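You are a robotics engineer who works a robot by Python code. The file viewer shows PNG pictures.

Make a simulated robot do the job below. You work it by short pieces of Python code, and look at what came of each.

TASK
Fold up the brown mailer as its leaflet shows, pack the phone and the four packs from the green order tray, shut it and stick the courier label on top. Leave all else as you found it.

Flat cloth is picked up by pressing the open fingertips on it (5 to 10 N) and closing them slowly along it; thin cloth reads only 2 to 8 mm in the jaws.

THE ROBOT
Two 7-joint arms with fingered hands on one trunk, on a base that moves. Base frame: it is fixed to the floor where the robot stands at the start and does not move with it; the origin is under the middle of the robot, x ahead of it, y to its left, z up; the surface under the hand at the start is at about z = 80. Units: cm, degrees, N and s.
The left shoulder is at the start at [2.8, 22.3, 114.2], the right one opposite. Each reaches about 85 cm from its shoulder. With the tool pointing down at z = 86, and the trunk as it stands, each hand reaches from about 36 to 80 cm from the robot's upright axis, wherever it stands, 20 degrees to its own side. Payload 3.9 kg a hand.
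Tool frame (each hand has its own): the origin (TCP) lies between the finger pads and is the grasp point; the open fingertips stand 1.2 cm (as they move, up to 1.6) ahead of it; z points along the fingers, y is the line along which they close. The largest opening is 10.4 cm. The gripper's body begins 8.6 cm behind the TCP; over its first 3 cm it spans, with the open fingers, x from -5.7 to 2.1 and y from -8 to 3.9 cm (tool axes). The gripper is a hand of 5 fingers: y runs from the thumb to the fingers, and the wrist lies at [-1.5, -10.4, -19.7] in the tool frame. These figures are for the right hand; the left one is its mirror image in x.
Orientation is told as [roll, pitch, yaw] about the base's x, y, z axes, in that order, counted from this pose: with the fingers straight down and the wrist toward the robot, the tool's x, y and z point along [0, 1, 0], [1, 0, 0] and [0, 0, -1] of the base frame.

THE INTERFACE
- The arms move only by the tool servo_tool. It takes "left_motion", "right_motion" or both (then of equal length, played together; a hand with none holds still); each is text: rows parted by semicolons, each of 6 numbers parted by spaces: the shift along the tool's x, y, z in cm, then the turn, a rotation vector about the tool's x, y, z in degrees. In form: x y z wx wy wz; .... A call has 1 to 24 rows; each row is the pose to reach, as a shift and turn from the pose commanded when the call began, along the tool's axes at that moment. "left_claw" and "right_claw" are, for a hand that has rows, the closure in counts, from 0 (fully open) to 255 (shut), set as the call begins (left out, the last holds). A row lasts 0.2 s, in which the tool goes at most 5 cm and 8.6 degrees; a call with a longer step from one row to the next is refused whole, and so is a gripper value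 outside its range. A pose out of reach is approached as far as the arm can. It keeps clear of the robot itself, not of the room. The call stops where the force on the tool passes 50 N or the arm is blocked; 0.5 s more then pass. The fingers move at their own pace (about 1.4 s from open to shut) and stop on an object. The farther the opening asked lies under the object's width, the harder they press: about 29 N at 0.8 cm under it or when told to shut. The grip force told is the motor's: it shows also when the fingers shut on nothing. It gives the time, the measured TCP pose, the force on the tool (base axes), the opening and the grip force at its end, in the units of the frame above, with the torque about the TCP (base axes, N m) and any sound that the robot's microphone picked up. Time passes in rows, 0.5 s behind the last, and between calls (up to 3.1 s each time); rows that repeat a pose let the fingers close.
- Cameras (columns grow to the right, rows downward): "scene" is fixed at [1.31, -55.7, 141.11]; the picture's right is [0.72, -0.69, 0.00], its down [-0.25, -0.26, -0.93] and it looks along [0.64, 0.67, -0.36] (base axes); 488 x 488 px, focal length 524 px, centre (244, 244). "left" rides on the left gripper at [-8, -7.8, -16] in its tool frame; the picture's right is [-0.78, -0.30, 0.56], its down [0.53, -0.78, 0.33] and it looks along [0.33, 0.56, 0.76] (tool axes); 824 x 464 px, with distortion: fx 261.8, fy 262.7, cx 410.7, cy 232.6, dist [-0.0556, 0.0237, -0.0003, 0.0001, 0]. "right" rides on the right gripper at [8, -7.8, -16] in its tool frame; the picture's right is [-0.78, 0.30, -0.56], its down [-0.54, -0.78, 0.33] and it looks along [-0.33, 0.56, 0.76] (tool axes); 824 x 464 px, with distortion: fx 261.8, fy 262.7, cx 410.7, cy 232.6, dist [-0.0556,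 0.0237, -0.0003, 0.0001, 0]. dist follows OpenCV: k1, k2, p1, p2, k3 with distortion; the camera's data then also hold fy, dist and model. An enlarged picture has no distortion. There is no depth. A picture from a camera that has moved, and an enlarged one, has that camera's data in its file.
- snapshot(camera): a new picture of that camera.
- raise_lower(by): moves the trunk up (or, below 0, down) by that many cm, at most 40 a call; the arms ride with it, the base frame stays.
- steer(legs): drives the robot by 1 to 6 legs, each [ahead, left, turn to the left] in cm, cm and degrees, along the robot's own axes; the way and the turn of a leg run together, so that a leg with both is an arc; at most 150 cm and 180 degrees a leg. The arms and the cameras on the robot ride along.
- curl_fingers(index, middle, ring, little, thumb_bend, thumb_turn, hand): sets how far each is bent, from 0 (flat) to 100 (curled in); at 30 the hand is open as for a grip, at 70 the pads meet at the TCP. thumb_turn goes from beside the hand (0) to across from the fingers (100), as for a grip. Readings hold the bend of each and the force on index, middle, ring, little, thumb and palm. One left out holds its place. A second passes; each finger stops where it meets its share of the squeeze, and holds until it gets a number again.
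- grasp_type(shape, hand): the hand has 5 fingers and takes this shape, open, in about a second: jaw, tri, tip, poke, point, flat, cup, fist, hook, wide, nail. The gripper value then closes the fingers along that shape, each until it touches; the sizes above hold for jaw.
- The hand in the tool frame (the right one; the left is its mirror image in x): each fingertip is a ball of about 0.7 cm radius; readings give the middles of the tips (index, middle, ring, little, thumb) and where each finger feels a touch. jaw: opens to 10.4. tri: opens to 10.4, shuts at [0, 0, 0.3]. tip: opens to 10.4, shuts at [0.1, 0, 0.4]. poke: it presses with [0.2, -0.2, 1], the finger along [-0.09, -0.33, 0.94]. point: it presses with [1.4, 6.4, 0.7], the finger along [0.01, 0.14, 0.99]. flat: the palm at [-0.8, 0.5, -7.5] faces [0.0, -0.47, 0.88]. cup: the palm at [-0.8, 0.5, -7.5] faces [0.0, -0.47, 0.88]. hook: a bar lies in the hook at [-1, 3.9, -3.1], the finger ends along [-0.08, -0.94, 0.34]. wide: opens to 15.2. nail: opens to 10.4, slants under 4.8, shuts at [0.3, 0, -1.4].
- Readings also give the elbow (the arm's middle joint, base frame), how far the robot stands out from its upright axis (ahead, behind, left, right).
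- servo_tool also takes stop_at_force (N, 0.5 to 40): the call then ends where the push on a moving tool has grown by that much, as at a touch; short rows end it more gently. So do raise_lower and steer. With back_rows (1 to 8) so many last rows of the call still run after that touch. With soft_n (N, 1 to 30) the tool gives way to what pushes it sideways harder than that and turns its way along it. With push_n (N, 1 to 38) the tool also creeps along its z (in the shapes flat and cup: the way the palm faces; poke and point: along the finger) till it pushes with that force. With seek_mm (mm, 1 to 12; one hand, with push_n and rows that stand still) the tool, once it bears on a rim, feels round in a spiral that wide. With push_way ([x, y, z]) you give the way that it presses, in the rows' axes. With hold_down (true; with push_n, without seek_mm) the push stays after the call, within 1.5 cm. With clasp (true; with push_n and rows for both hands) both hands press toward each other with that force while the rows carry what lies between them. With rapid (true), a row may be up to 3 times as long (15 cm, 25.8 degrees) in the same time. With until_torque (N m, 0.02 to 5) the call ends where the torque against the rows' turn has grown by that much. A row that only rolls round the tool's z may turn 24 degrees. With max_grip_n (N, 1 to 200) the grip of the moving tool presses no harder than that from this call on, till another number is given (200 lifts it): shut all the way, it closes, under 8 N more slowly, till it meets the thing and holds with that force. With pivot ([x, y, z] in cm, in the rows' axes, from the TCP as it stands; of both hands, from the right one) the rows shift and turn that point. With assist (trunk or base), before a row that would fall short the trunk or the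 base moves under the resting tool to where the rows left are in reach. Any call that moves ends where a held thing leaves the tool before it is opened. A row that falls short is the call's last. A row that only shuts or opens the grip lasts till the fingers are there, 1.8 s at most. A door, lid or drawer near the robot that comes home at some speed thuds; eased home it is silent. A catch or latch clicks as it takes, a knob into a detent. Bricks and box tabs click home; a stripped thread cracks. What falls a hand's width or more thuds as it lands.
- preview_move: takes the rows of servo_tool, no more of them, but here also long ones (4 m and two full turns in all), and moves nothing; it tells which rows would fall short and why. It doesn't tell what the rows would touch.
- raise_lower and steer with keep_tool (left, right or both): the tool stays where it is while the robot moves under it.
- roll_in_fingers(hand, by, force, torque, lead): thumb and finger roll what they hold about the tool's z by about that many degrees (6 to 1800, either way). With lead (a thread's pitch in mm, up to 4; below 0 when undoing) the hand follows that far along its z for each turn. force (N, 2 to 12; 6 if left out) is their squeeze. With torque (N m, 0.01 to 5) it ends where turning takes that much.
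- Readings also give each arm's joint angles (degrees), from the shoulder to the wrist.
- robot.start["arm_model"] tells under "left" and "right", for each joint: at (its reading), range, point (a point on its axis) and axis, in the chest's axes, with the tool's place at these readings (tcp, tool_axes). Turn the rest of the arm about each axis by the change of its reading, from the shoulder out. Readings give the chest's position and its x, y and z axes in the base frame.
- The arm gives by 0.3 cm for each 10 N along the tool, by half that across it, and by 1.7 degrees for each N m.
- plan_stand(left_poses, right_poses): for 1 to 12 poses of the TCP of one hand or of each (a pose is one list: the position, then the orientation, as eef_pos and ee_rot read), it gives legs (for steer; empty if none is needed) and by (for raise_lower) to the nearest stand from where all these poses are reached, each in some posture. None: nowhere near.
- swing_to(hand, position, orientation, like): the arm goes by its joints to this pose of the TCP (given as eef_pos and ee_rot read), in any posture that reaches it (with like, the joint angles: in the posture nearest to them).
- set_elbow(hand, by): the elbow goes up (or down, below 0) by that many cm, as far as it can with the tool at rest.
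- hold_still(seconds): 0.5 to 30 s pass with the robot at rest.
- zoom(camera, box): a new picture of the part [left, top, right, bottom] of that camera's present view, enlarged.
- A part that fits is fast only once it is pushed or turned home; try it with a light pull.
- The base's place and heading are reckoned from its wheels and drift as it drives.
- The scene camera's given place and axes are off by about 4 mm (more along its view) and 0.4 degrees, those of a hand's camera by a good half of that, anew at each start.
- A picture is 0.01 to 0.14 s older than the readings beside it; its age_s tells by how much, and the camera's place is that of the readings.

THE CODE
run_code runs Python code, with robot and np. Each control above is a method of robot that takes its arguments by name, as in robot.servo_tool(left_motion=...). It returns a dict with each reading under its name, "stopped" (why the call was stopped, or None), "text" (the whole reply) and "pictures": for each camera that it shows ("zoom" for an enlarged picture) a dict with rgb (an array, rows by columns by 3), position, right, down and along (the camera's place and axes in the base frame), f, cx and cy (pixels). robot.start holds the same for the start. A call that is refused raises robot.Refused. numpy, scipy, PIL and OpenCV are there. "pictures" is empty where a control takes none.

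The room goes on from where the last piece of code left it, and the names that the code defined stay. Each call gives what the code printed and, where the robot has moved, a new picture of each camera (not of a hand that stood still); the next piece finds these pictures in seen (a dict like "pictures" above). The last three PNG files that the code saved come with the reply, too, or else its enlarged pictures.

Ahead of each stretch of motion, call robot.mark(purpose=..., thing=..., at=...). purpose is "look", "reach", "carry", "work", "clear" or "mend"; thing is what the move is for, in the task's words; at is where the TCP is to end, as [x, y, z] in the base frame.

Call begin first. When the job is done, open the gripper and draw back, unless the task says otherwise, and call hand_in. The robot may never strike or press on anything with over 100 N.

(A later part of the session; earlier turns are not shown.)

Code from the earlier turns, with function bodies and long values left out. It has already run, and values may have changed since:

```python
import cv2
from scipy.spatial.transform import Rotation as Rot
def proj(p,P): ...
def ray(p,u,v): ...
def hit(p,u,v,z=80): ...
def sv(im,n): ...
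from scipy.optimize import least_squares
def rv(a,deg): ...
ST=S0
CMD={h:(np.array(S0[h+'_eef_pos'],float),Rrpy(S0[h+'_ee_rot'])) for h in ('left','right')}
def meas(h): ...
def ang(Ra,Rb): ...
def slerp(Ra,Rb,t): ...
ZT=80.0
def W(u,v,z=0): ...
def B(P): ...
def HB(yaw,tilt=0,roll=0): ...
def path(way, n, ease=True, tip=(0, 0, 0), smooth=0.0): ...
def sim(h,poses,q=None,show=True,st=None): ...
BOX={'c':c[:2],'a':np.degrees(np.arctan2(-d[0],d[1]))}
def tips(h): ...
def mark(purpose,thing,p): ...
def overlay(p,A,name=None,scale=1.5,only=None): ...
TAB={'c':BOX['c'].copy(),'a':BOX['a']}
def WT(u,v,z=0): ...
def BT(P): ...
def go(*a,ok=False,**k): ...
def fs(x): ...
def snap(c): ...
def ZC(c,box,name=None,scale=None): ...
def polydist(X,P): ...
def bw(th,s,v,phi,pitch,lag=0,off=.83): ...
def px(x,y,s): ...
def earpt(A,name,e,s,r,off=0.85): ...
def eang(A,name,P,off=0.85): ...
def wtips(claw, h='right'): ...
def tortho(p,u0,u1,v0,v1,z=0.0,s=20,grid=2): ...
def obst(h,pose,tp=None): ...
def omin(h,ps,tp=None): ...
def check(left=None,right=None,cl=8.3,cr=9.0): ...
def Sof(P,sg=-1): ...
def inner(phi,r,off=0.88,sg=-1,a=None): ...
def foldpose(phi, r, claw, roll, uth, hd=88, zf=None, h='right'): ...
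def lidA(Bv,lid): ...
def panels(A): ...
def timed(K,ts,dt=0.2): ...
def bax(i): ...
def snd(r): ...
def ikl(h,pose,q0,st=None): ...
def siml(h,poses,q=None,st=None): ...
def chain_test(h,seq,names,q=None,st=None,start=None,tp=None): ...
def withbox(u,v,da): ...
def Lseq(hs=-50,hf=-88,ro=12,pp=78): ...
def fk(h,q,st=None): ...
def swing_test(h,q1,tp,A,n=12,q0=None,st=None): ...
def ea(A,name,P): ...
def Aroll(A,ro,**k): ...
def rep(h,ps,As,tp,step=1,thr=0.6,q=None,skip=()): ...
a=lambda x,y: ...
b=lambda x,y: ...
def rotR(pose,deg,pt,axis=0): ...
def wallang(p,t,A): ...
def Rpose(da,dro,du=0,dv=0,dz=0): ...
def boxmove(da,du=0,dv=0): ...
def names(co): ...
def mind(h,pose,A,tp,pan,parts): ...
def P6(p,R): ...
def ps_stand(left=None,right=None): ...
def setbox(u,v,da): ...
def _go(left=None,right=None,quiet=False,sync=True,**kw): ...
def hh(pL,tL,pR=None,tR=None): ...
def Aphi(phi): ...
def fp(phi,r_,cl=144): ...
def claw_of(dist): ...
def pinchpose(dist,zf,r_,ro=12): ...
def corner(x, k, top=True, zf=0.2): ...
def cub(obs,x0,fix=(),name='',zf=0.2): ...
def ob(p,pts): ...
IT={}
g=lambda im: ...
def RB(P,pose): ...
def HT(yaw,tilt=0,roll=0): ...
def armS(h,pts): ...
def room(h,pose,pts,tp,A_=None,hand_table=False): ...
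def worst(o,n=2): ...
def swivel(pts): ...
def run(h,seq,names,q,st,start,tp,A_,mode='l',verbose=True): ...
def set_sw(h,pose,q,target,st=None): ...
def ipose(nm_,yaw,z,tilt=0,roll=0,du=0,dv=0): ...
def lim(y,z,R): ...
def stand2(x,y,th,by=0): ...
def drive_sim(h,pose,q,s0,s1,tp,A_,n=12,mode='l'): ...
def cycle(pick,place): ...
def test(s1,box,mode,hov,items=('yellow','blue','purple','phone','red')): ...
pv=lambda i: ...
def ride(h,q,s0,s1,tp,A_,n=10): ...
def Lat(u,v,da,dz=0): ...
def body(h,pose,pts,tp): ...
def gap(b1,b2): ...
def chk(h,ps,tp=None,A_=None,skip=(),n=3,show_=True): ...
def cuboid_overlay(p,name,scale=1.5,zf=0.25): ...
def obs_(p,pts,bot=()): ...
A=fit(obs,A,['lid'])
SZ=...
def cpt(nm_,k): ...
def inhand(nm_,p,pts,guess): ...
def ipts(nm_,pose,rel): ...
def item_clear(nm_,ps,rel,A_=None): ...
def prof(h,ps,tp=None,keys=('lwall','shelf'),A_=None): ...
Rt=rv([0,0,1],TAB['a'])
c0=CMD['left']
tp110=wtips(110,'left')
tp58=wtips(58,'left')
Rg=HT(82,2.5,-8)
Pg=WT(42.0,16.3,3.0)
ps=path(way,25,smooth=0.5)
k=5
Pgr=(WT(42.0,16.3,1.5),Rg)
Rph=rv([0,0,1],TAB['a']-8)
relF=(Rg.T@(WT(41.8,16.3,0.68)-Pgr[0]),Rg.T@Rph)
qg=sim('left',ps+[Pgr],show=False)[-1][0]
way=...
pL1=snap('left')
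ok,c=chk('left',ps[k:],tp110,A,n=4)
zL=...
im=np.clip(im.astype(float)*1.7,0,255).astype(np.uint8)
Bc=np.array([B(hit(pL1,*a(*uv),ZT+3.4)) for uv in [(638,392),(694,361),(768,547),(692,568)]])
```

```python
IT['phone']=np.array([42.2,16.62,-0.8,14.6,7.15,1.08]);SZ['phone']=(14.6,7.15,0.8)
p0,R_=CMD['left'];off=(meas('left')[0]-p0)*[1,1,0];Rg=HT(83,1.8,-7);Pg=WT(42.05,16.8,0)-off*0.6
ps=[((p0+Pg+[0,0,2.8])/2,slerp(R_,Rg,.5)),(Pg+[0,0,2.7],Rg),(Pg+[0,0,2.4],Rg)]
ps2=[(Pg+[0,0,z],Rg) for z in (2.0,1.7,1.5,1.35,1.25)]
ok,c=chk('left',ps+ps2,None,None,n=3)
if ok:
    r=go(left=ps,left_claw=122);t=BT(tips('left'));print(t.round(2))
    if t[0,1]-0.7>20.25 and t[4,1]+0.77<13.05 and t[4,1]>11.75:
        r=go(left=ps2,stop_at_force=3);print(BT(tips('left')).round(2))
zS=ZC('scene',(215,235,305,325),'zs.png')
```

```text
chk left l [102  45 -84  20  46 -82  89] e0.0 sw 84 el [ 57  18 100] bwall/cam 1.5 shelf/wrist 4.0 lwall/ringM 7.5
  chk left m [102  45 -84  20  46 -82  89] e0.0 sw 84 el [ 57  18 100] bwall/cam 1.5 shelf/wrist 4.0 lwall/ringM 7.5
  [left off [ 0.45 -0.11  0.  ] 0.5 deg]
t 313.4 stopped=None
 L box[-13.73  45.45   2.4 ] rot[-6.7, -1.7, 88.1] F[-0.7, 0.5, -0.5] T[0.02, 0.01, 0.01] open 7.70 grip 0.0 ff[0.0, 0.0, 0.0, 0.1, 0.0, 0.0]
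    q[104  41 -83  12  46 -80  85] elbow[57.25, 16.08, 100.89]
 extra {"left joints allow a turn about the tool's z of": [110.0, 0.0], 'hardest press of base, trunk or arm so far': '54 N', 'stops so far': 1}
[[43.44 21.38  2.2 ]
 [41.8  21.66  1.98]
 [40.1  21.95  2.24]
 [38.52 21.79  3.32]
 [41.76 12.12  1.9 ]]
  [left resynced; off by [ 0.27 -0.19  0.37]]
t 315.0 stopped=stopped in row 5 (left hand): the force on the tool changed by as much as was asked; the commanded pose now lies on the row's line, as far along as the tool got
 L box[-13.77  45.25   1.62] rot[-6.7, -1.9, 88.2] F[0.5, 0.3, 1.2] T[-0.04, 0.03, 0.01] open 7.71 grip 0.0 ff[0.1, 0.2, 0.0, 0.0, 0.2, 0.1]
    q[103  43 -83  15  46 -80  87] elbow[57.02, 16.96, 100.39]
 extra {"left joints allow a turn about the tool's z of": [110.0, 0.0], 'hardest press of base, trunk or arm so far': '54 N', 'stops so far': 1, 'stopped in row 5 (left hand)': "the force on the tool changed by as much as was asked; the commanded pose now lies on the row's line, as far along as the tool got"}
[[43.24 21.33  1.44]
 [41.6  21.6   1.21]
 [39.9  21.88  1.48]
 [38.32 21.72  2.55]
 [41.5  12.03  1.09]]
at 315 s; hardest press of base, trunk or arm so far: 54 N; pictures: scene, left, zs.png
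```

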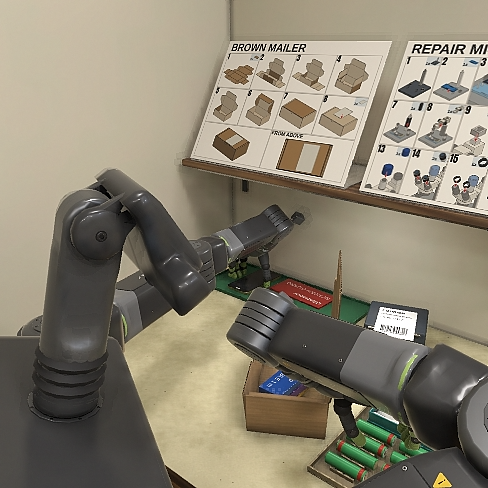

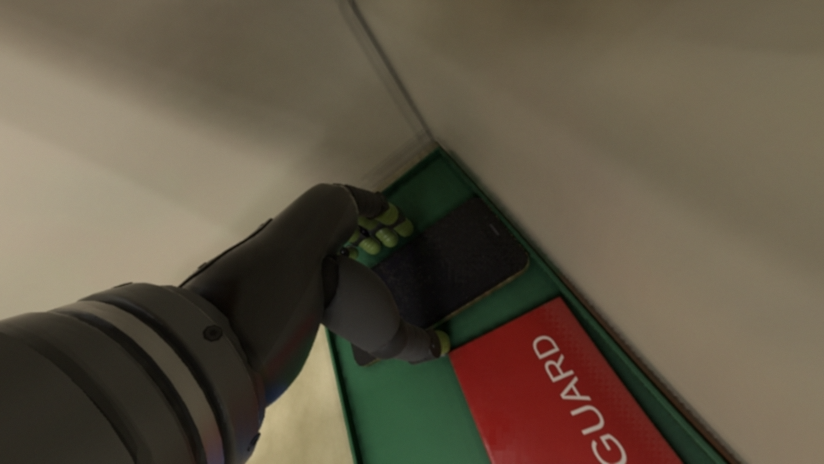

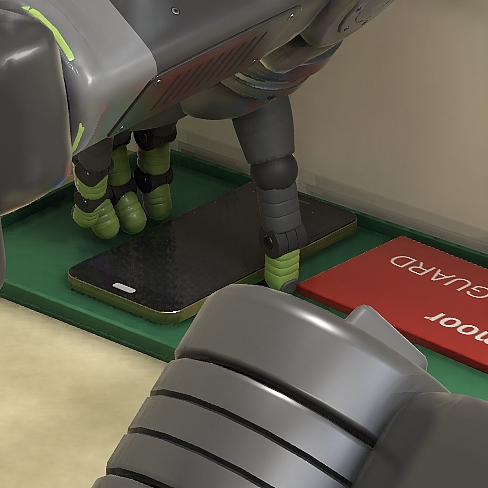

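```python
p0,R_=CMD['left'];d=WT(-0.25,-0.05,-0.06)-WT(0,0,0)
r=go(left=[(p0+d*f,R_) for f in (.3,.6,1,1,1,1)],left_claw=255,max_grip_n=18,ok=True);print(BT(tips('left')).round(2))
if 6.3<r['left_opening']<7.7 and r['left_grip_force']>12:
    mark('carry','phone',W(-0.3,0,4.7))
    p0,R_=CMD['left'];D_=lambda u,v,z:WT(u,v,z)-WT(0,0,0)
    r=go(left=[(p0+D_(-0.15,0,0.3),R_),(p0+D_(-0.35,0,0.9),R_),(p0+D_(-0.8,-0.3,1.8),R_)],ok=True)
zS=ZC('scene',(215,235,305,325),'zs.png');zL=ZC('left',(330,150,630,410),'z.png')
```

```text
[left off [0.13 0.01 0.04] 0.2 deg]
t 316.7 stopped=None
 L box[-13.79  45.13   1.6 ] rot[-6.9, -2.0, 88.1] F[1.2, -1.0, 5.4] T[0.11, -0.03, -0.05] open 6.32 grip 18.3 ff[8.7, 4.5, 2.3, 0.1, 16.8, 0.0]
    q[102  45 -83  20  45 -82  89] elbow[56.45, 18.18, 100.22]
 extra {'left_mean force': [0.98, 0.14, 3.89], 'left_touch': [[-0.61, 3.49, 0.71], [1.12, 3.4, 0.48], [2.77, 3.18, 0.3], None, [-0.18, -3.48, 0.33]], 'right_mean force': [0.33, 0.0, -0.02], "left joints allow a turn about the tool's z of": [110.0, 0.0], 'hardest press of base, trunk or arm so far': '54 N', 'stops so far': 1}
[[43.02 20.39  1.42]
 [41.41 20.61  1.15]
 [39.62 20.63  1.41]
 [38.07 21.26  2.47]
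 [41.58 12.79  1.21]]
  [left off [ 0.01 -0.03 -0.09] 0.1 deg]
t 317.8 stopped=None
 L box[-13.98  44.17   3.27] rot[-6.7, -1.8, 88.1] F[0.2, -0.4, -1.2] T[-0.01, 0.03, 0.0] open 5.01 grip 17.5 ff[1.9, 14.1, 0.9, 0.1, 14.6, 0.0]
    q[104  50 -83  30  45 -87  91] elbow[55.35, 20.77, 100.91]
 extra {'left_touch': [[-0.15, 2.36, 0.97], [0.79, 4.32, 1.32], [3.1, 2.98, 0.79], None, [-0.14, -2.65, 0.32]], "left joints allow a turn about the tool's z of": [120.0, 0.0], 'hardest press of base, trunk or arm so far': '54 N', 'stops so far': 1}
at 318 s; hardest press of base, trunk or arm so far: 54 N; pictures: scene, left, zs.png, z.png
```

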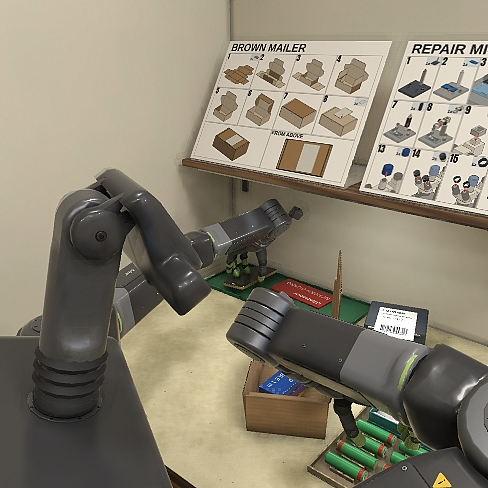

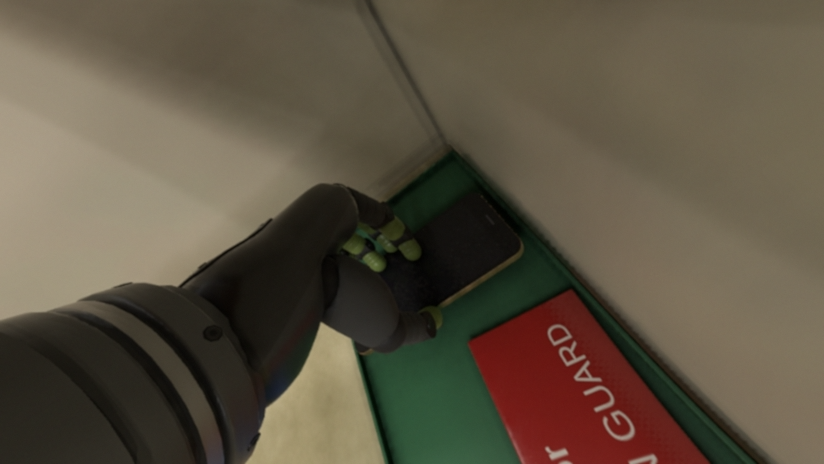

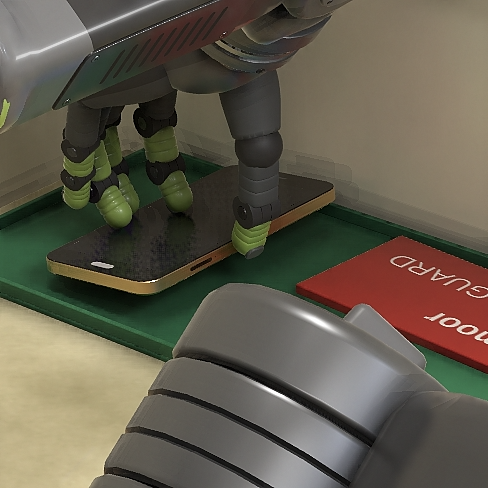

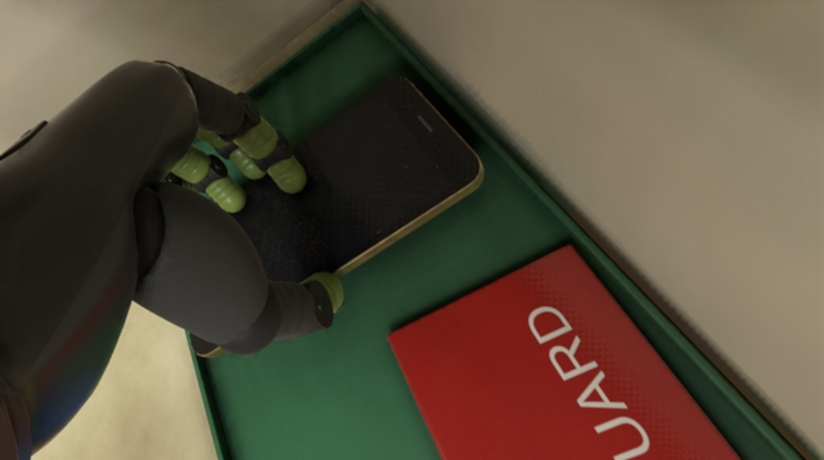

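```python
print(ST['left_fingertips'],ST['left_touch'],ST['left_bend'],ST['left_contact_force'])
print(BT(tips('left')).round(2))
m=meas('left');print([BT(m[0]+m[1]@np.array(t)).round(2) for t in ST['left_touch'] if t is not None])
zS=ZC('scene',(222,255,290,305),'zs.png')
zR=ZC('left',(350,190,540,370),'z.png')
```

```text
[[-0.57, 2.24, 0.32], [1.26, 4.16, 0.49], [2.72, 2.99, -0.03], [4.35, 4.19, -1.2], [-0.16, -3.11, 0.28]] [[-0.15, 2.36, 0.97], [0.79, 4.32, 1.32], [3.1, 2.98, 0.79], None, [-0.14, -2.65, 0.32]] [59.0, 43.0, 53.0, 45.0, 51.0, 100.0] [0.2, -0.4, -1.2]
[[41.89 18.55  3.09]
 [40.34 20.69  2.77]
 [38.7  19.7   3.08]
 [37.1  21.08  4.09]
 [40.81 13.29  2.91]]
[array([41.57, 18.73,  2.4 ]), array([40.92, 20.8 ,  2.  ]), array([38.42, 19.76,  2.22]), array([40.86, 13.75,  2.89])]
at 318 s; hardest press of base, trunk or arm so far: 54 N; pictures: zs.png, z.png
```

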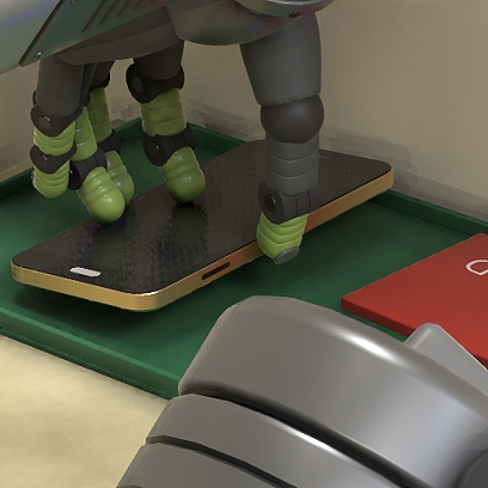

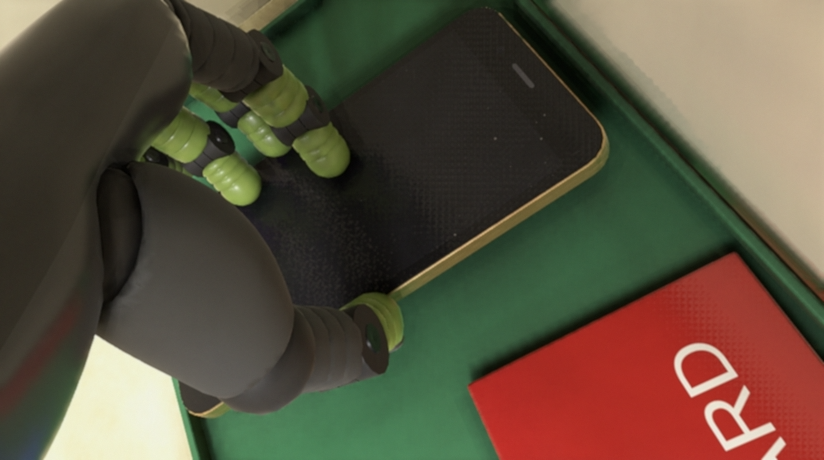

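```python
def edgefit(size,obs,guess,w=0.02):
    # obs: (pic, edge, px); edge: two corner keys
    def cp(k):
        su,sv_={'FL':(1,1),'FR':(1,-1),'NR':(-1,-1),'NL':(-1,1)}[k.upper()];return np.array([su*size[0]/2,sv_*size[1]/2,size[2]/2*(1 if k.isupper() else -1)])
    def f(x):
        R=Rot.from_rotvec(x[3:]).as_matrix()@guess[1];c=guess[0]+x[:3];o=[]
        for p,(k1,k2),uv,wt in obs:
            O,d=ray(p,*uv);P1=c+R@cp(k1);P2=c+R@cp(k2);n=np.cross(d,P2-P1);n/=np.linalg.norm(n);o.append(wt*(O-P1)@n)
        return np.r_[o,w*x[:3],w*x[3:]]
    s=least_squares(f,np.zeros(6));R=Rot.from_rotvec(s.x[3:]).as_matrix()@guess[1];c=guess[0]+s.x[:3]
    print('centre',BT(c).round(2),'rot(TAB)',np.degrees(Rot.from_matrix(Rt.T@R).as_rotvec()).round(1),'res',s.fun[:-6].round(2))
    return c,R
obsF=[(zR,('FR','NR'),(585,160),1),(zR,('FR','NR'),(400,288),1),(zR,('FR','FL'),(510,22),1),(zR,('FR','FL'),(595,122),1),(zR,('FL','NL'),(465,13),1),(zR,('FL','NL'),(340,106),1),(zR,('NR','NL'),(184,400),1),
 (zS,('FR','NR'),(165,290),.5),(zS,('FR','NR'),(385,175),.5),(zS,('NR','NL'),(20,267),.5),(zS,('NR','NL'),(120,293),.5),(zS,('NL','FL'),(25,250),.5),(zS,('NL','FL'),(235,146),.5),(zS,('FL','FR'),(380,160),.5),(zS,('FL','FR'),(325,149),.5)]
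cF,RF=edgefit(SZ['phone'],obsF,(WT(41.3,17.2,2.1),Rt))
m=meas('left');relF=(m[1].T@(cF-m[0]),m[1].T@RF);print(BT(ipts('phone',m,relF)).round(2))
z2=ZC('scene',(262,276,302,306),'zs.png')
```

```text
centre [41.55 17.24  1.78] rot(TAB) [-7.8 -0.3 -0.2] res [ 0.12 -0.02  0.11 -0.05  0.   -0.03 -0.09 -0.1  -0.12  0.05 -0.03  0.02
  0.03 -0.01 -0.03]
[[48.87 20.81  1.74]
 [48.84 13.73  2.71]
 [34.24 13.78  2.62]
 [34.27 20.86  1.65]
 [48.87 20.7   0.94]
 [48.84 13.62  1.92]
 [34.24 13.67  1.83]
 [34.27 20.75  0.86]]
at 318 s; hardest press of base, trunk or arm so far: 54 N; pictures: zs.png
```

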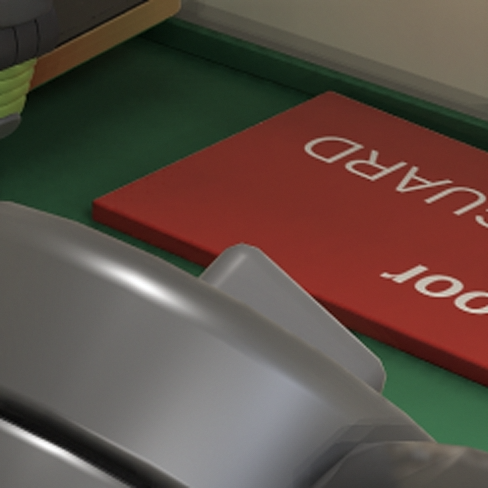

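```python
p0,R_=CMD['left'];cF0=cF+[0,0,0.3]
uax=Rt[:,0];vax=Rt[:,1]
def Pph(f,du,dz):
    Q=rv(vax,3.0*f)@rv(uax,7.5*f);return (cF0+Q@(p0-cF0)+D_(du,0,dz),Q@R_)
ps=[Pph(.25,-0.3,0.1),Pph(.55,-0.9,0.1),Pph(.85,-1.8,0.05),Pph(1,-2.8,0),Pph(1,-3.4,-0.1),Pph(1,-3.6,-0.3)]
ps2=[Pph(1,-3.6,z) for z in (-0.55,-0.75,-0.9,-1.05,-1.2,-1.35)]
for p in ps+ps2[2:4]: print(BT(ipts('phone',p,relF))[4:,[0,2]].round(1).tolist())
ok,c=chk('left',ps+ps2,None,None,n=3)
if ok:
    mark('mend','phone',ps2[3][0])
    r=go(left=ps,ok=True)
    if not r['stopped'] and r['left_grip_force']>10:
        r=go(left=ps2,stop_at_force=2.5);print(BT(tips('left')).round(2))
zS=ZC('scene',(215,250,290,310),'zs.png');zL=ZC('left',(330,150,630,410),'z.png')
```

```text
[[48.5, 1.2], [48.5, 1.9], [33.9, 2.0], [33.9, 1.3]]
[[47.9, 1.2], [47.9, 1.6], [33.3, 2.0], [33.3, 1.5]]
[[47.0, 1.2], [47.0, 1.3], [32.4, 1.9], [32.4, 1.7]]
[[46.0, 1.1], [46.0, 1.2], [31.4, 1.8], [31.4, 1.8]]
[[45.4, 1.0], [45.4, 1.1], [30.8, 1.7], [30.8, 1.7]]
[[45.2, 0.8], [45.2, 0.9], [30.6, 1.5], [30.6, 1.5]]
[[45.2, 0.2], [45.2, 0.3], [30.6, 0.9], [30.6, 0.9]]
[[45.2, 0.1], [45.2, 0.1], [30.6, 0.8], [30.6, 0.8]]
  chk left l [101  57 -86  50  42 -96  99] e0.0 sw 88 el [ 54  24 100] bwall/cam 2.3 shelf/wrist 3.6 lwall/middleP 8.6
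  chk left m [101  57 -86  50  42 -96  99] e0.0 sw 88 el [ 54  24 100] bwall/cam 2.3 shelf/wrist 3.6 lwall/middleP 8.6
  [left off [ 0.12  0.05 -0.19] 0.2 deg]
t 320.1 stopped=None
 L box[-15.66  41.19   2.78] rot[-2.7, -8.8, 87.7] F[0.1, 0.3, -1.9] T[-0.03, 0.01, -0.02] open 4.93 grip 18.5 ff[2.4, 13.8, 1.0, 0.1, 14.6, 0.1]
    q[102  57 -85  49  41 -97  98] elbow[53.49, 24.19, 100.15]
 extra {'left_touch': [[-0.1, 2.27, 1.15], [0.75, 4.32, 1.26], [3.07, 2.6, 0.82], None, [-0.06, -2.57, 0.42]], "left joints allow a turn about the tool's z of": [130.0, -20.0], 'hardest press of base, trunk or arm so far': '54 N', 'stops so far': 1}
  [left resynced; off by [0.16 0.09 0.32]]
t 321.6 stopped=stopped in row 5 (left hand): the force on the tool changed by as much as was asked; the commanded pose now lies on the row's line, as far along as the tool got
 L box[-15.67  41.24   2.24] rot[-2.6, -8.7, 87.6] F[0.1, -0.6, -0.3] T[-0.02, 0.03, 0.0] open 4.93 grip 18.2 ff[0.1, 14.1, 1.1, 0.1, 13.6, 0.0]
    q[101  57 -85  49  41 -96  98] elbow[53.88, 24.33, 99.44]
 extra {'left_touch': [None, [0.81, 4.4, 1.33], [3.1, 2.62, 0.85], None, [0.12, -2.5, 0.31]], "left joints allow a turn about the tool's z of": [130.0, -20.0], 'hardest press of base, trunk or arm so far': '54 N', 'stops so far': 1, 'stopped in row 5 (left hand)': "the force on the tool changed by as much as was asked; the commanded pose now lies on the row's line, as far along as the tool got"}
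[[38.44 17.99  2.28]
 [37.   20.81  2.32]
 [35.29 19.32  2.5 ]
 [33.8  20.87  3.86]
 [37.25 13.49  1.49]]
at 322 s; hardest press of base, trunk or arm so far: 54 N; pictures: scene, left, zs.png, z.png
```

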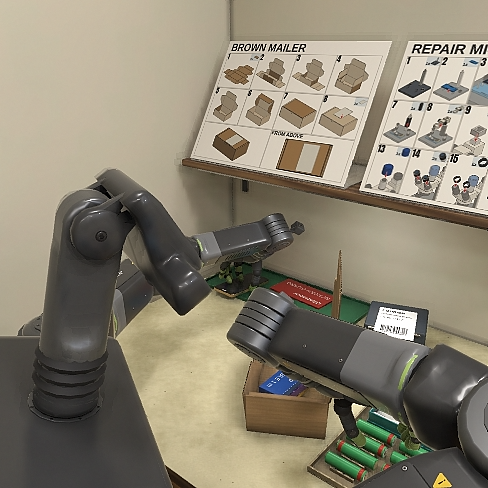

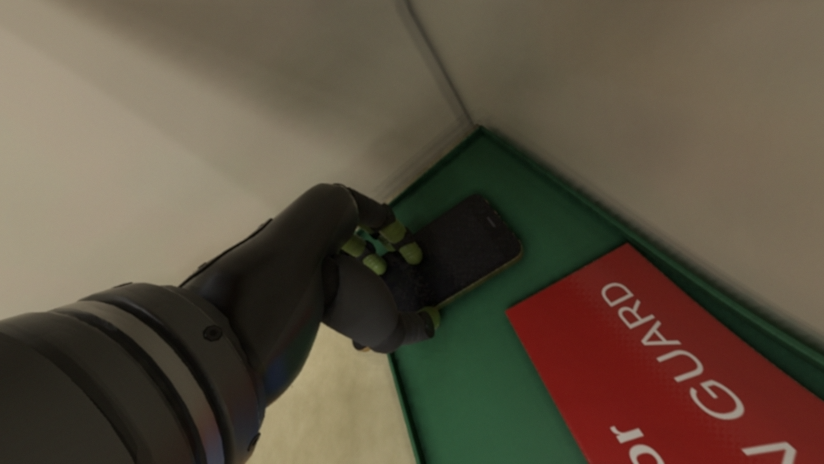

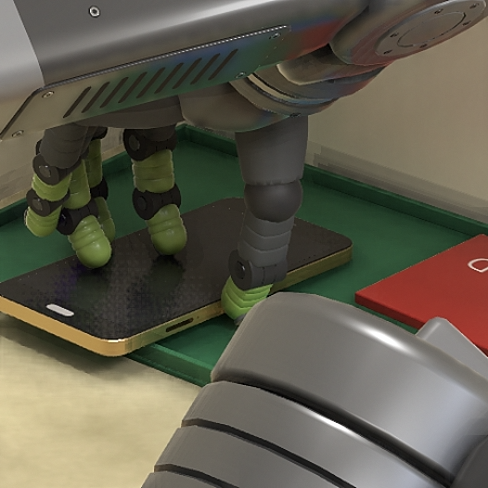

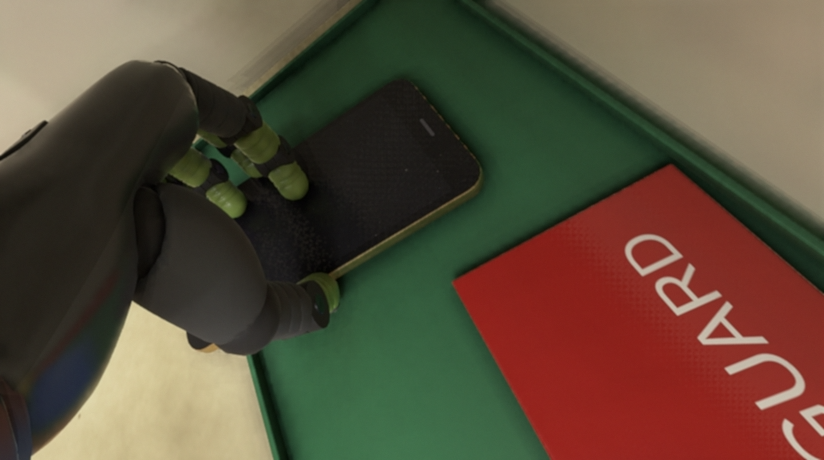

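```python
p0,R_=CMD['left'];Rg=HT(89,1.2,-4);Pg=WT(38.1,17.25,0)
ps=[(p0+[0,0,0.05],R_),(p0+[0,0,0.1],R_),(p0+[0,0,0.15],R_),((p0+Pg+[0,0,2.6])/2+[0,0,0.1],slerp(R_,Rg,.5)),(Pg+[0,0,2.55],Rg)]
ok,c=chk('left',ps+[(Pg+[0,0,1.4],Rg)],None,None,n=3)
if ok:
    mark('mend','phone',Pg+[0,0,1.5])
    r=go(left=ps,left_claw=112);print(BT(tips('left')).round(2))
zS=ZC('scene',(210,250,285,310),'zs.png');zL=ZC('left',(310,150,610,410),'z.png')
im=tortho(zL,29,48,8,25,z=1.45,s=40,grid=1);im=np.clip(im.astype(float)*1.7,0,255).astype(np.uint8);sv(im,'o.png')
```

```text
chk left l [101  53 -82  36  46 -94  98] e0.0 sw 83 el [ 55  23 100] bwall/cam 3.3 shelf/wrist 3.9 lwall/middleP 7.7
  chk left m [101  53 -82  37  46 -94  98] e0.0 sw 83 el [ 55  23 100] bwall/cam 3.3 shelf/wrist 3.9 lwall/middleP 7.7
  [left off [-0.04 -0.07  0.07] 0.3 deg]
t 324.3 stopped=None
 L box[-16.18  42.05   2.62] rot[-4.3, -1.1, 94.4] F[0.3, -0.1, 0.6] T[0.02, -0.01, 0.03] open 8.49 grip 0.0 ff[0.1, 0.0, 0.1, 0.0, 0.0, 0.1]
    q[102  54 -81  38  45 -95  97] elbow[54.19, 22.77, 100.03]
 extra {"left joints allow a turn about the tool's z of": [130.0, -10.0], 'hardest press of base, trunk or arm so far': '54 N', 'stops so far': 1}
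[[38.76 22.03  2.42]
 [37.06 22.24  2.27]
 [35.4  22.13  2.48]
 [33.69 22.36  3.98]
 [37.92 12.07  2.19]]
at 324 s; hardest press of base, trunk or arm so far: 54 N; pictures: scene, left, zs.png, z.png, o.png
```

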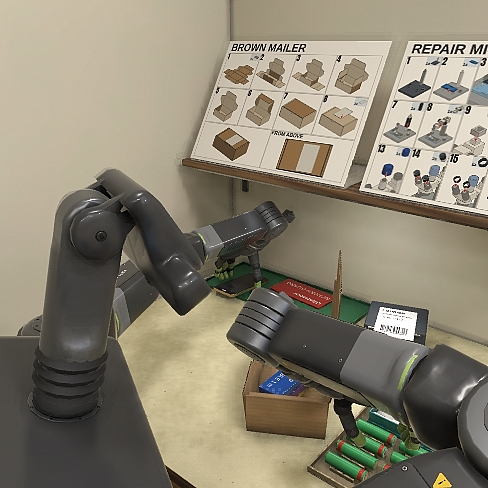

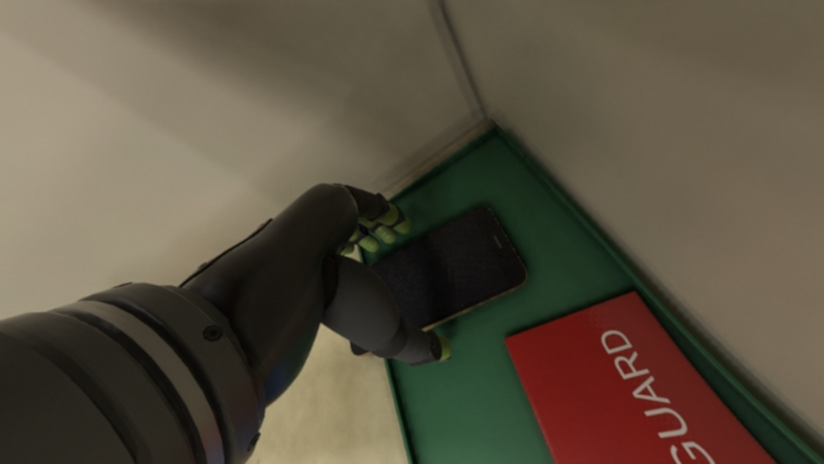

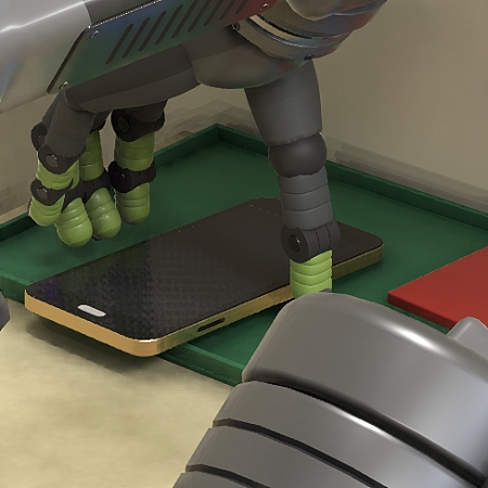

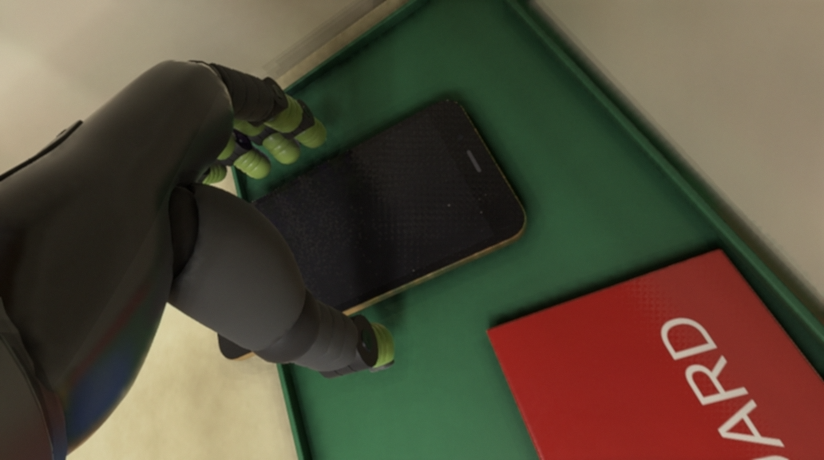

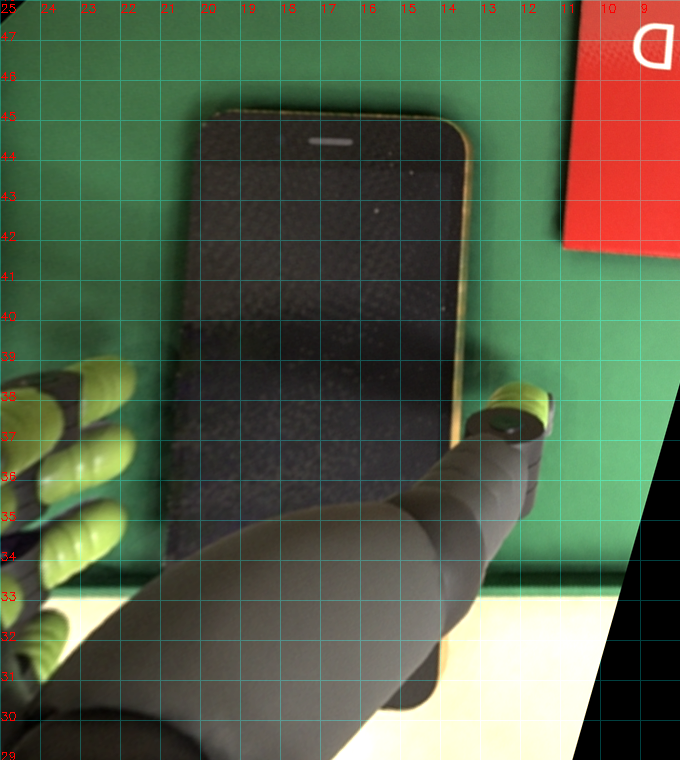

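```python
Rg=HT(87.5,1.0,-5);Pg=WT(38.15,17.2,0)
r=go(left=[(Pg+[0,0,z],Rg) for z in (2.1,1.75,1.55,1.4,1.3)],stop_at_force=3);print(BT(tips('left')).round(2))
t=BT(tips('left'))
if t[[0,1,4],2].max()<1.4:
    p0,R_=CMD['left']
    r=go(left=[(p0+[0,0,0.03],R_)]*6,left_claw=255,max_grip_n=15,ok=True);print(BT(tips('left')).round(2))
    if 6.4<r['left_opening']<7.7 and r['left_grip_force']>11:
        mark('carry','phone',W(-0.3,0,4.7))
        p0,R_=CMD['left']
        r=go(left=[(p0+D_(0,0,0.35),R_),(p0+D_(-0.1,0,0.9),R_),(p0+D_(-0.3,-0.2,1.6),R_)],ok=True);print(BT(tips('left')).round(2))
zS=ZC('scene',(210,250,285,310),'zs.png');zL=ZC('left',(310,150,610,410),'z.png')
```

```text
[left off [-0.11 -0.17  0.16] 0.4 deg]
t 325.9 stopped=None
 L box[-16.07  41.94   1.46] rot[-5.2, -1.3, 92.8] F[0.2, -0.4, 2.2] T[0.14, 0.06, -0.04] open 8.47 grip 0.1 ff[0.0, 2.1, 0.0, 0.1, 0.0, 0.0]
    q[100  56 -81  41  45 -94  98] elbow[54.07, 23.75, 99.49]
 extra {'left_touch': [None, [1.51, 5.13, 1.23], None, None, None], "left joints allow a turn about the tool's z of": [130.0, -10.0], 'hardest press of base, trunk or arm so far': '54 N', 'stops so far': 1}
[[38.87 21.86  1.29]
 [37.18 22.12  1.11]
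 [35.56 22.2   1.34]
 [33.78 22.33  2.77]
 [37.75 11.93  1.01]]
  [left off [-0.15 -0.12  0.18] 0.2 deg]
t 327.7 stopped=None
 L box[-16.13  41.94   1.51] rot[-5.2, -1.1, 92.8] F[0.6, 0.0, 4.0] T[0.06, 0.05, -0.04] open 6.52 grip 14.7 ff[9.8, 3.4, 2.5, 0.0, 14.6, 0.0]
    q[100  56 -80  41  45 -94  98] elbow[53.6, 23.75, 99.74]
 extra {'left_mean force': [-0.04, 0.5, 3.8], 'left_touch': [[-0.67, 3.6, 0.38], [1.59, 4.15, 1.14], [2.64, 3.56, 0.08], None, [0.05, -3.52, 0.43]], 'right_mean force': [-0.22, 0.03, 0.23], "left joints allow a turn about the tool's z of": [130.0, -10.0], 'hardest press of base, trunk or arm so far': '54 N', 'stops so far': 1}
[[38.77 21.15  1.26]
 [37.18 21.35  1.12]
 [35.36 21.28  1.28]
 [33.8  21.17  2.39]
 [37.87 13.18  1.22]]
  [left off [-0.13 -0.05 -0.03] 0.3 deg]
t 328.7 stopped=None
 L box[-16.17  41.64   2.9 ] rot[-5.3, -1.0, 92.8] F[0.3, -1.0, -1.7] T[0.02, -0.03, -0.01] open 6.37 grip 15.1 ff[10.0, 1.5, 3.0, 0.0, 14.5, 0.0]
    q[102  57 -80  43  45 -96  98] elbow[53.9, 24.18, 100.23]
 extra {'left_touch': [[-0.59, 3.67, 0.49], [1.08, 3.64, 0.34], [2.73, 3.61, 0.04], None, [-0.12, -3.3, 0.35]], "left joints allow a turn about the tool's z of": [130.0, -10.0], 'hardest press of base, trunk or arm so far': '54 N', 'stops so far': 1}
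[[38.5  21.02  2.65]
 [36.91 21.22  2.5 ]
 [35.09 21.16  2.66]
 [33.52 21.04  3.77]
 [37.68 13.14  2.46]]
at 329 s; hardest press of base, trunk or arm so far: 54 N; pictures: scene, left, zs.png, z.png
```

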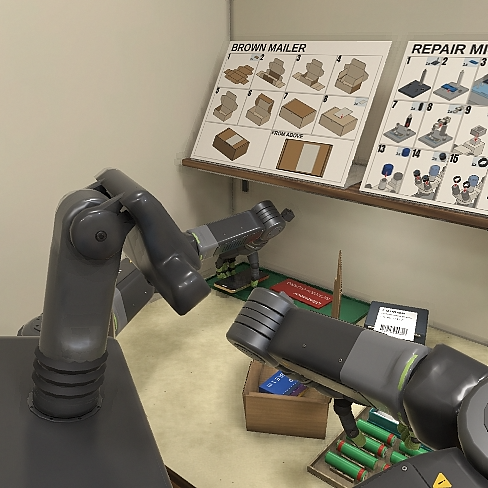

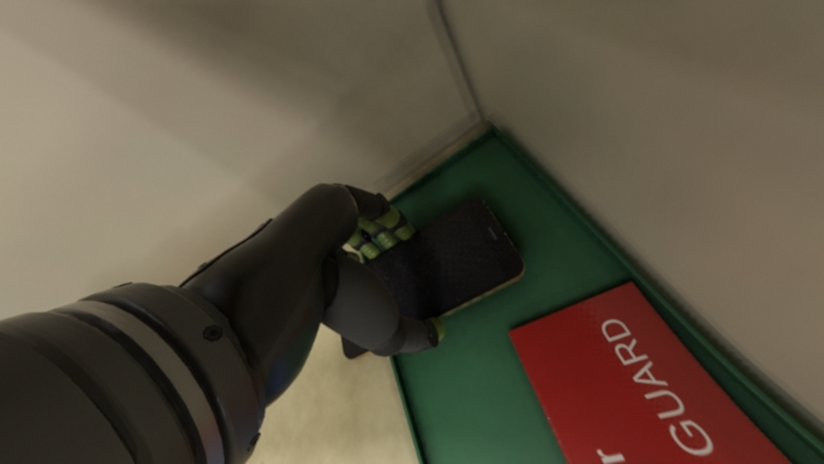

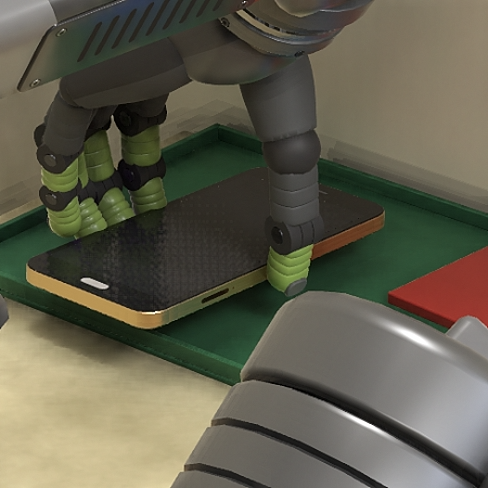

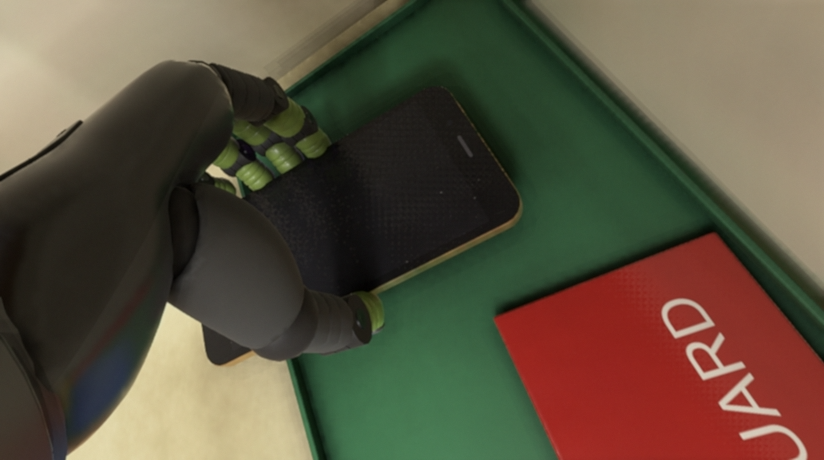

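```python
print(ST['left_fingertips'])
obsF=[(zL,('FR','NR'),(505,222),1),(zL,('FR','NR'),(382,287),1),(zL,('FR','FL'),(455,97),1),(zL,('FR','FL'),(516,192),1),(zL,('FL','NL'),(420,93),1),(zL,('FL','NL'),(335,143),1),(zL,('NR','NL'),(203,335),1),(zL,('FR','NR'),(245,353),1),
 (zS,('FR','NR'),(175,306),.5),(zS,('FR','NR'),(375,217),.5),(zS,('NR','NL'),(35,273),.5),(zS,('NR','NL'),(125,308),.5),(zS,('NL','FL'),(40,254),.5),(zS,('NL','FL'),(240,173),.5),(zS,('FL','FR'),(375,203),.5),(zS,('FL','FR'),(330,188),.5)]
cF,RF=edgefit(SZ['phone'],obsF,(WT(37.6,17.1,2.4),Rt))
m=meas('left');relF=(m[1].T@(cF-m[0]),m[1].T@RF);print(relF[0].round(2),BT(ipts('phone',m,relF)).round(2))
```

```text
[[-0.58, 4.08, 0.38], [1.03, 4.21, 0.38], [2.82, 4.07, 0.05], [4.27, 3.91, -1.2], [-0.09, -3.83, 0.38]]
centre [37.66 17.02  2.35] rot(TAB) [-2.1  2.8 -1.3] res [ 0.1  -0.03  0.07 -0.03 -0.01 -0.01 -0.08  0.03 -0.13 -0.09  0.04 -0.01
  0.04  0.02 -0.03 -0.05]
[0.11 0.04 0.55] [[45.05 20.44  2.27]
 [44.89 13.29  2.53]
 [30.31 13.64  3.22]
 [30.47 20.78  2.96]
 [45.01 20.41  1.47]
 [44.85 13.26  1.73]
 [30.27 13.61  2.43]
 [30.43 20.75  2.16]]
at 329 s; hardest press of base, trunk or arm so far: 54 N; pictures: none, as the robot has not moved
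```

```python
c0=CMD['left']
def level_pose(rel_,yaw_box,centre,tilt=0):
    Ri=rv([0,0,1],BOX['a']+yaw_box);Ri=rv(rv([0,0,1],BOX['a'])[:,1],-tilt)@Ri
    R=Ri@rel_[1].T;return (np.array(centre)-R@rel_[0],R)
def ypr(R):
    # HB angles of a hand orientation
    f=lambda x:Rot.from_matrix(HB(*x).T@R).as_rotvec()
    return min((least_squares(f,[y0,0,0]) for y0 in(-90,0,90,170)),key=lambda s:s.cost+1e-9*np.abs(s.x).sum()).x.round(1)
for dl,u_,ymid in ((8,-0.25,38),(12,-0.25,40),(8,-0.25,48)):
    Pp,Rp=level_pose(relF,-90+dl,W(u_,0,3.8));y_=ypr(Rp);print(y_,B(Pp).round(2))
    way=[c0,(WT(30,7,5.6),HT(62,2,-6)),(WT(19.5,-4.5,10.0),HT(25,2,-7)),(W(-3.0,3.0,10.2),HB(y_[0]+ymid,y_[1],y_[2])),(W(-1.2,0.3,10.0),HB(y_[0]+6,y_[1],y_[2])),(Pp+[0,0,3.6],Rp),(Pp+[0,0,0.9],Rp)]
    pp=path(way,24,smooth=.5);pp=path(way,30,smooth=.5)
    oo=siml('left',pp+[(Pp,Rp)]);om=sim('left',pp+[(Pp,Rp)],show=False)
    for O in (oo,om):
        o={}
        for p,x in zip(pp+[(Pp,Rp)],O):
            for kk,v in room('left',p,x[2],None,A).items(): o[kk]=min(o.get(kk,99),v)
        print('  ',O[-1][0].round(),'e%.1f'%max(x[1] for x in O),swivel(O[-1][2]),worst(o,5))
    print('  ',item_clear('phone',pp,relF),'| open:',worst(room('left',(Pp,Rp),om[-1][2],wtips(122,'left'),A),4),'max step',max(ang(x[1],y[1]) for x,y in zip([c0]+pp,pp)).round(1))
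```

```text
[ 6.5  3.2 -8. ] [-0.32 -0.04  4.35]
   [100.  80. -80. 127.  84. -55.  26.] e0.0 86 lid/middleP 0.7 B/middleM 0.8 F/thumbM 1.0 F/thumb 1.5 SL/thumb 1.5
   [ 96.  80. -76. 127.  84. -56.  26.] e0.0 85 lid/middleP 0.7 B/middleM 0.8 F/thumbM 1.0 F/thumb 1.5 SL/thumb 1.5
   F 1.4 IL 1.6 SL 1.6 lid 1.7 | open: F/thumbM 0.3 B/middleM 0.6 lid/middleM 0.6 lwall/elbow 2.4 max step 6.0
[10.5  3.2 -8. ] [-0.32 -0.05  4.35]
   [100.  80. -80. 128.  80. -56.  32.] e0.0 86 lid/middleP 0.9 B/middleM 0.9 F/thumbM 1.0 SL/thumb 1.4 F/thumb 1.5
   [ 96.  80. -76. 128.  80. -57.  32.] e0.0 85 lid/middleP 0.9 B/middleM 0.9 F/thumbM 1.0 SL/thumb 1.4 F/thumb 1.5
   F 1.1 lid 1.4 IL 1.6 SL 1.6 | open: F/thumbM 0.4 B/middleM 0.7 lid/middleM 0.7 lwall/elbow 2.4 max step 5.8
[ 6.5  3.2 -8. ] [-0.32 -0.04  4.35]
   [100.  80. -80. 127.  84. -55.  26.] e0.0 86 lid/middleP 0.7 B/middleM 0.8 F/thumbM 1.0 F/thumb 1.5 IL/thumb 1.6
   [ 96.  80. -76. 127.  84. -56.  26.] e0.0 85 lid/middleP 0.7 B/middleM 0.8 F/thumbM 1.0 F/thumb 1.5 IL/thumb 1.6
   lid 1.3 F 1.4 IL 1.6 SL 1.6 | open: F/thumbM 0.3 B/middleM 0.6 lid/middleM 0.6 lwall/elbow 2.4 max step 6.0
at 329 s; hardest press of base, trunk or arm so far: 54 N; pictures: none, as the robot has not moved
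```

```python
dl,u_,ymid=12,-0.25,42
Pp,Rp=level_pose(relF,-90+dl,W(u_,0,3.8));y_=ypr(Rp)
way=[c0,(WT(30,7,5.6),HT(62,2,-6)),(WT(19.5,-4.5,10.0),HT(25,2,-7)),(W(-3.0,3.0,10.2),HB(y_[0]+ymid,y_[1],y_[2])),(W(-1.2,0.3,9.8),HB(y_[0]+6,y_[1],y_[2])),(Pp+[0,0,3.4],Rp)]
pp=path(way,24,smooth=.5);print(max(ang(x[1],y[1]) for x,y in zip([c0]+pp,pp)),item_clear('phone',pp,relF))
ok,c=chk('left',pp,None,A,n=5)
if ok and c>0.7:
    r=go(left=pp)
    pL=snap('left');im=overlay(pL,A,None,1.5)
    P=ipts('phone',meas('left'),relF);print(B(P).round(2));uv=proj(pL,P[:4]);cv2.polylines(im,[np.round((uv+.5)*1.5-.5).astype(np.int32)],True,(255,0,255),1,cv2.LINE_AA);sv(im,'l.png')
```

```text
7.064083730161506 F 0.9 lid 1.3 SL 1.6 IL 1.6
  chk left l [103  79 -77 127  85 -61  32] e0.0 sw 83 el [ 45  34 101] lid/middleP 1.1 SL/thumb 1.5 F/thumb 1.5 IL/thumb 1.7 B/middle 1.8
  chk left m [100  79 -73 127  85 -62  32] e0.0 sw 82 el [ 45  34 100] lid/middleP 1.1 SL/thumb 1.5 F/thumb 1.5 IL/thumb 1.7 B/middle 1.8
  [left off [-0.01 -0.   -0.09] 0.2 deg]
t 333.9 stopped=None
 L box[-0.32 -0.06  7.66] rot[-7.9, -3.3, -42.9] F[0.0, -0.1, -1.7] T[0.01, 0.03, 0.01] open 6.43 grip 15.1 ff[9.6, 1.7, 3.2, 0.0, 14.5, 0.0]
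    q[ 99  79 -73 128  84 -62  32] elbow[44.63, 33.39, 100.79]
 extra {'left_touch': [[-0.59, 3.66, 0.44], [1.08, 3.54, 0.45], [2.63, 3.57, -0.03], None, [0.0, -3.29, 0.29]], "left joints allow a turn about the tool's z of": [200.0, -140.0], 'hardest press of base, trunk or arm so far': '54 N', 'stops so far': 1}
[[ 4.75 -6.41  7.51]
 [-2.25 -7.89  7.49]
 [-5.26  6.4   7.51]
 [ 1.74  7.87  7.53]
 [ 4.75 -6.41  6.71]
 [-2.25 -7.89  6.69]
 [-5.26  6.4   6.71]
 [ 1.74  7.87  6.73]]
at 334 s; hardest press of base, trunk or arm so far: 54 N; pictures: scene, left, l.png
```

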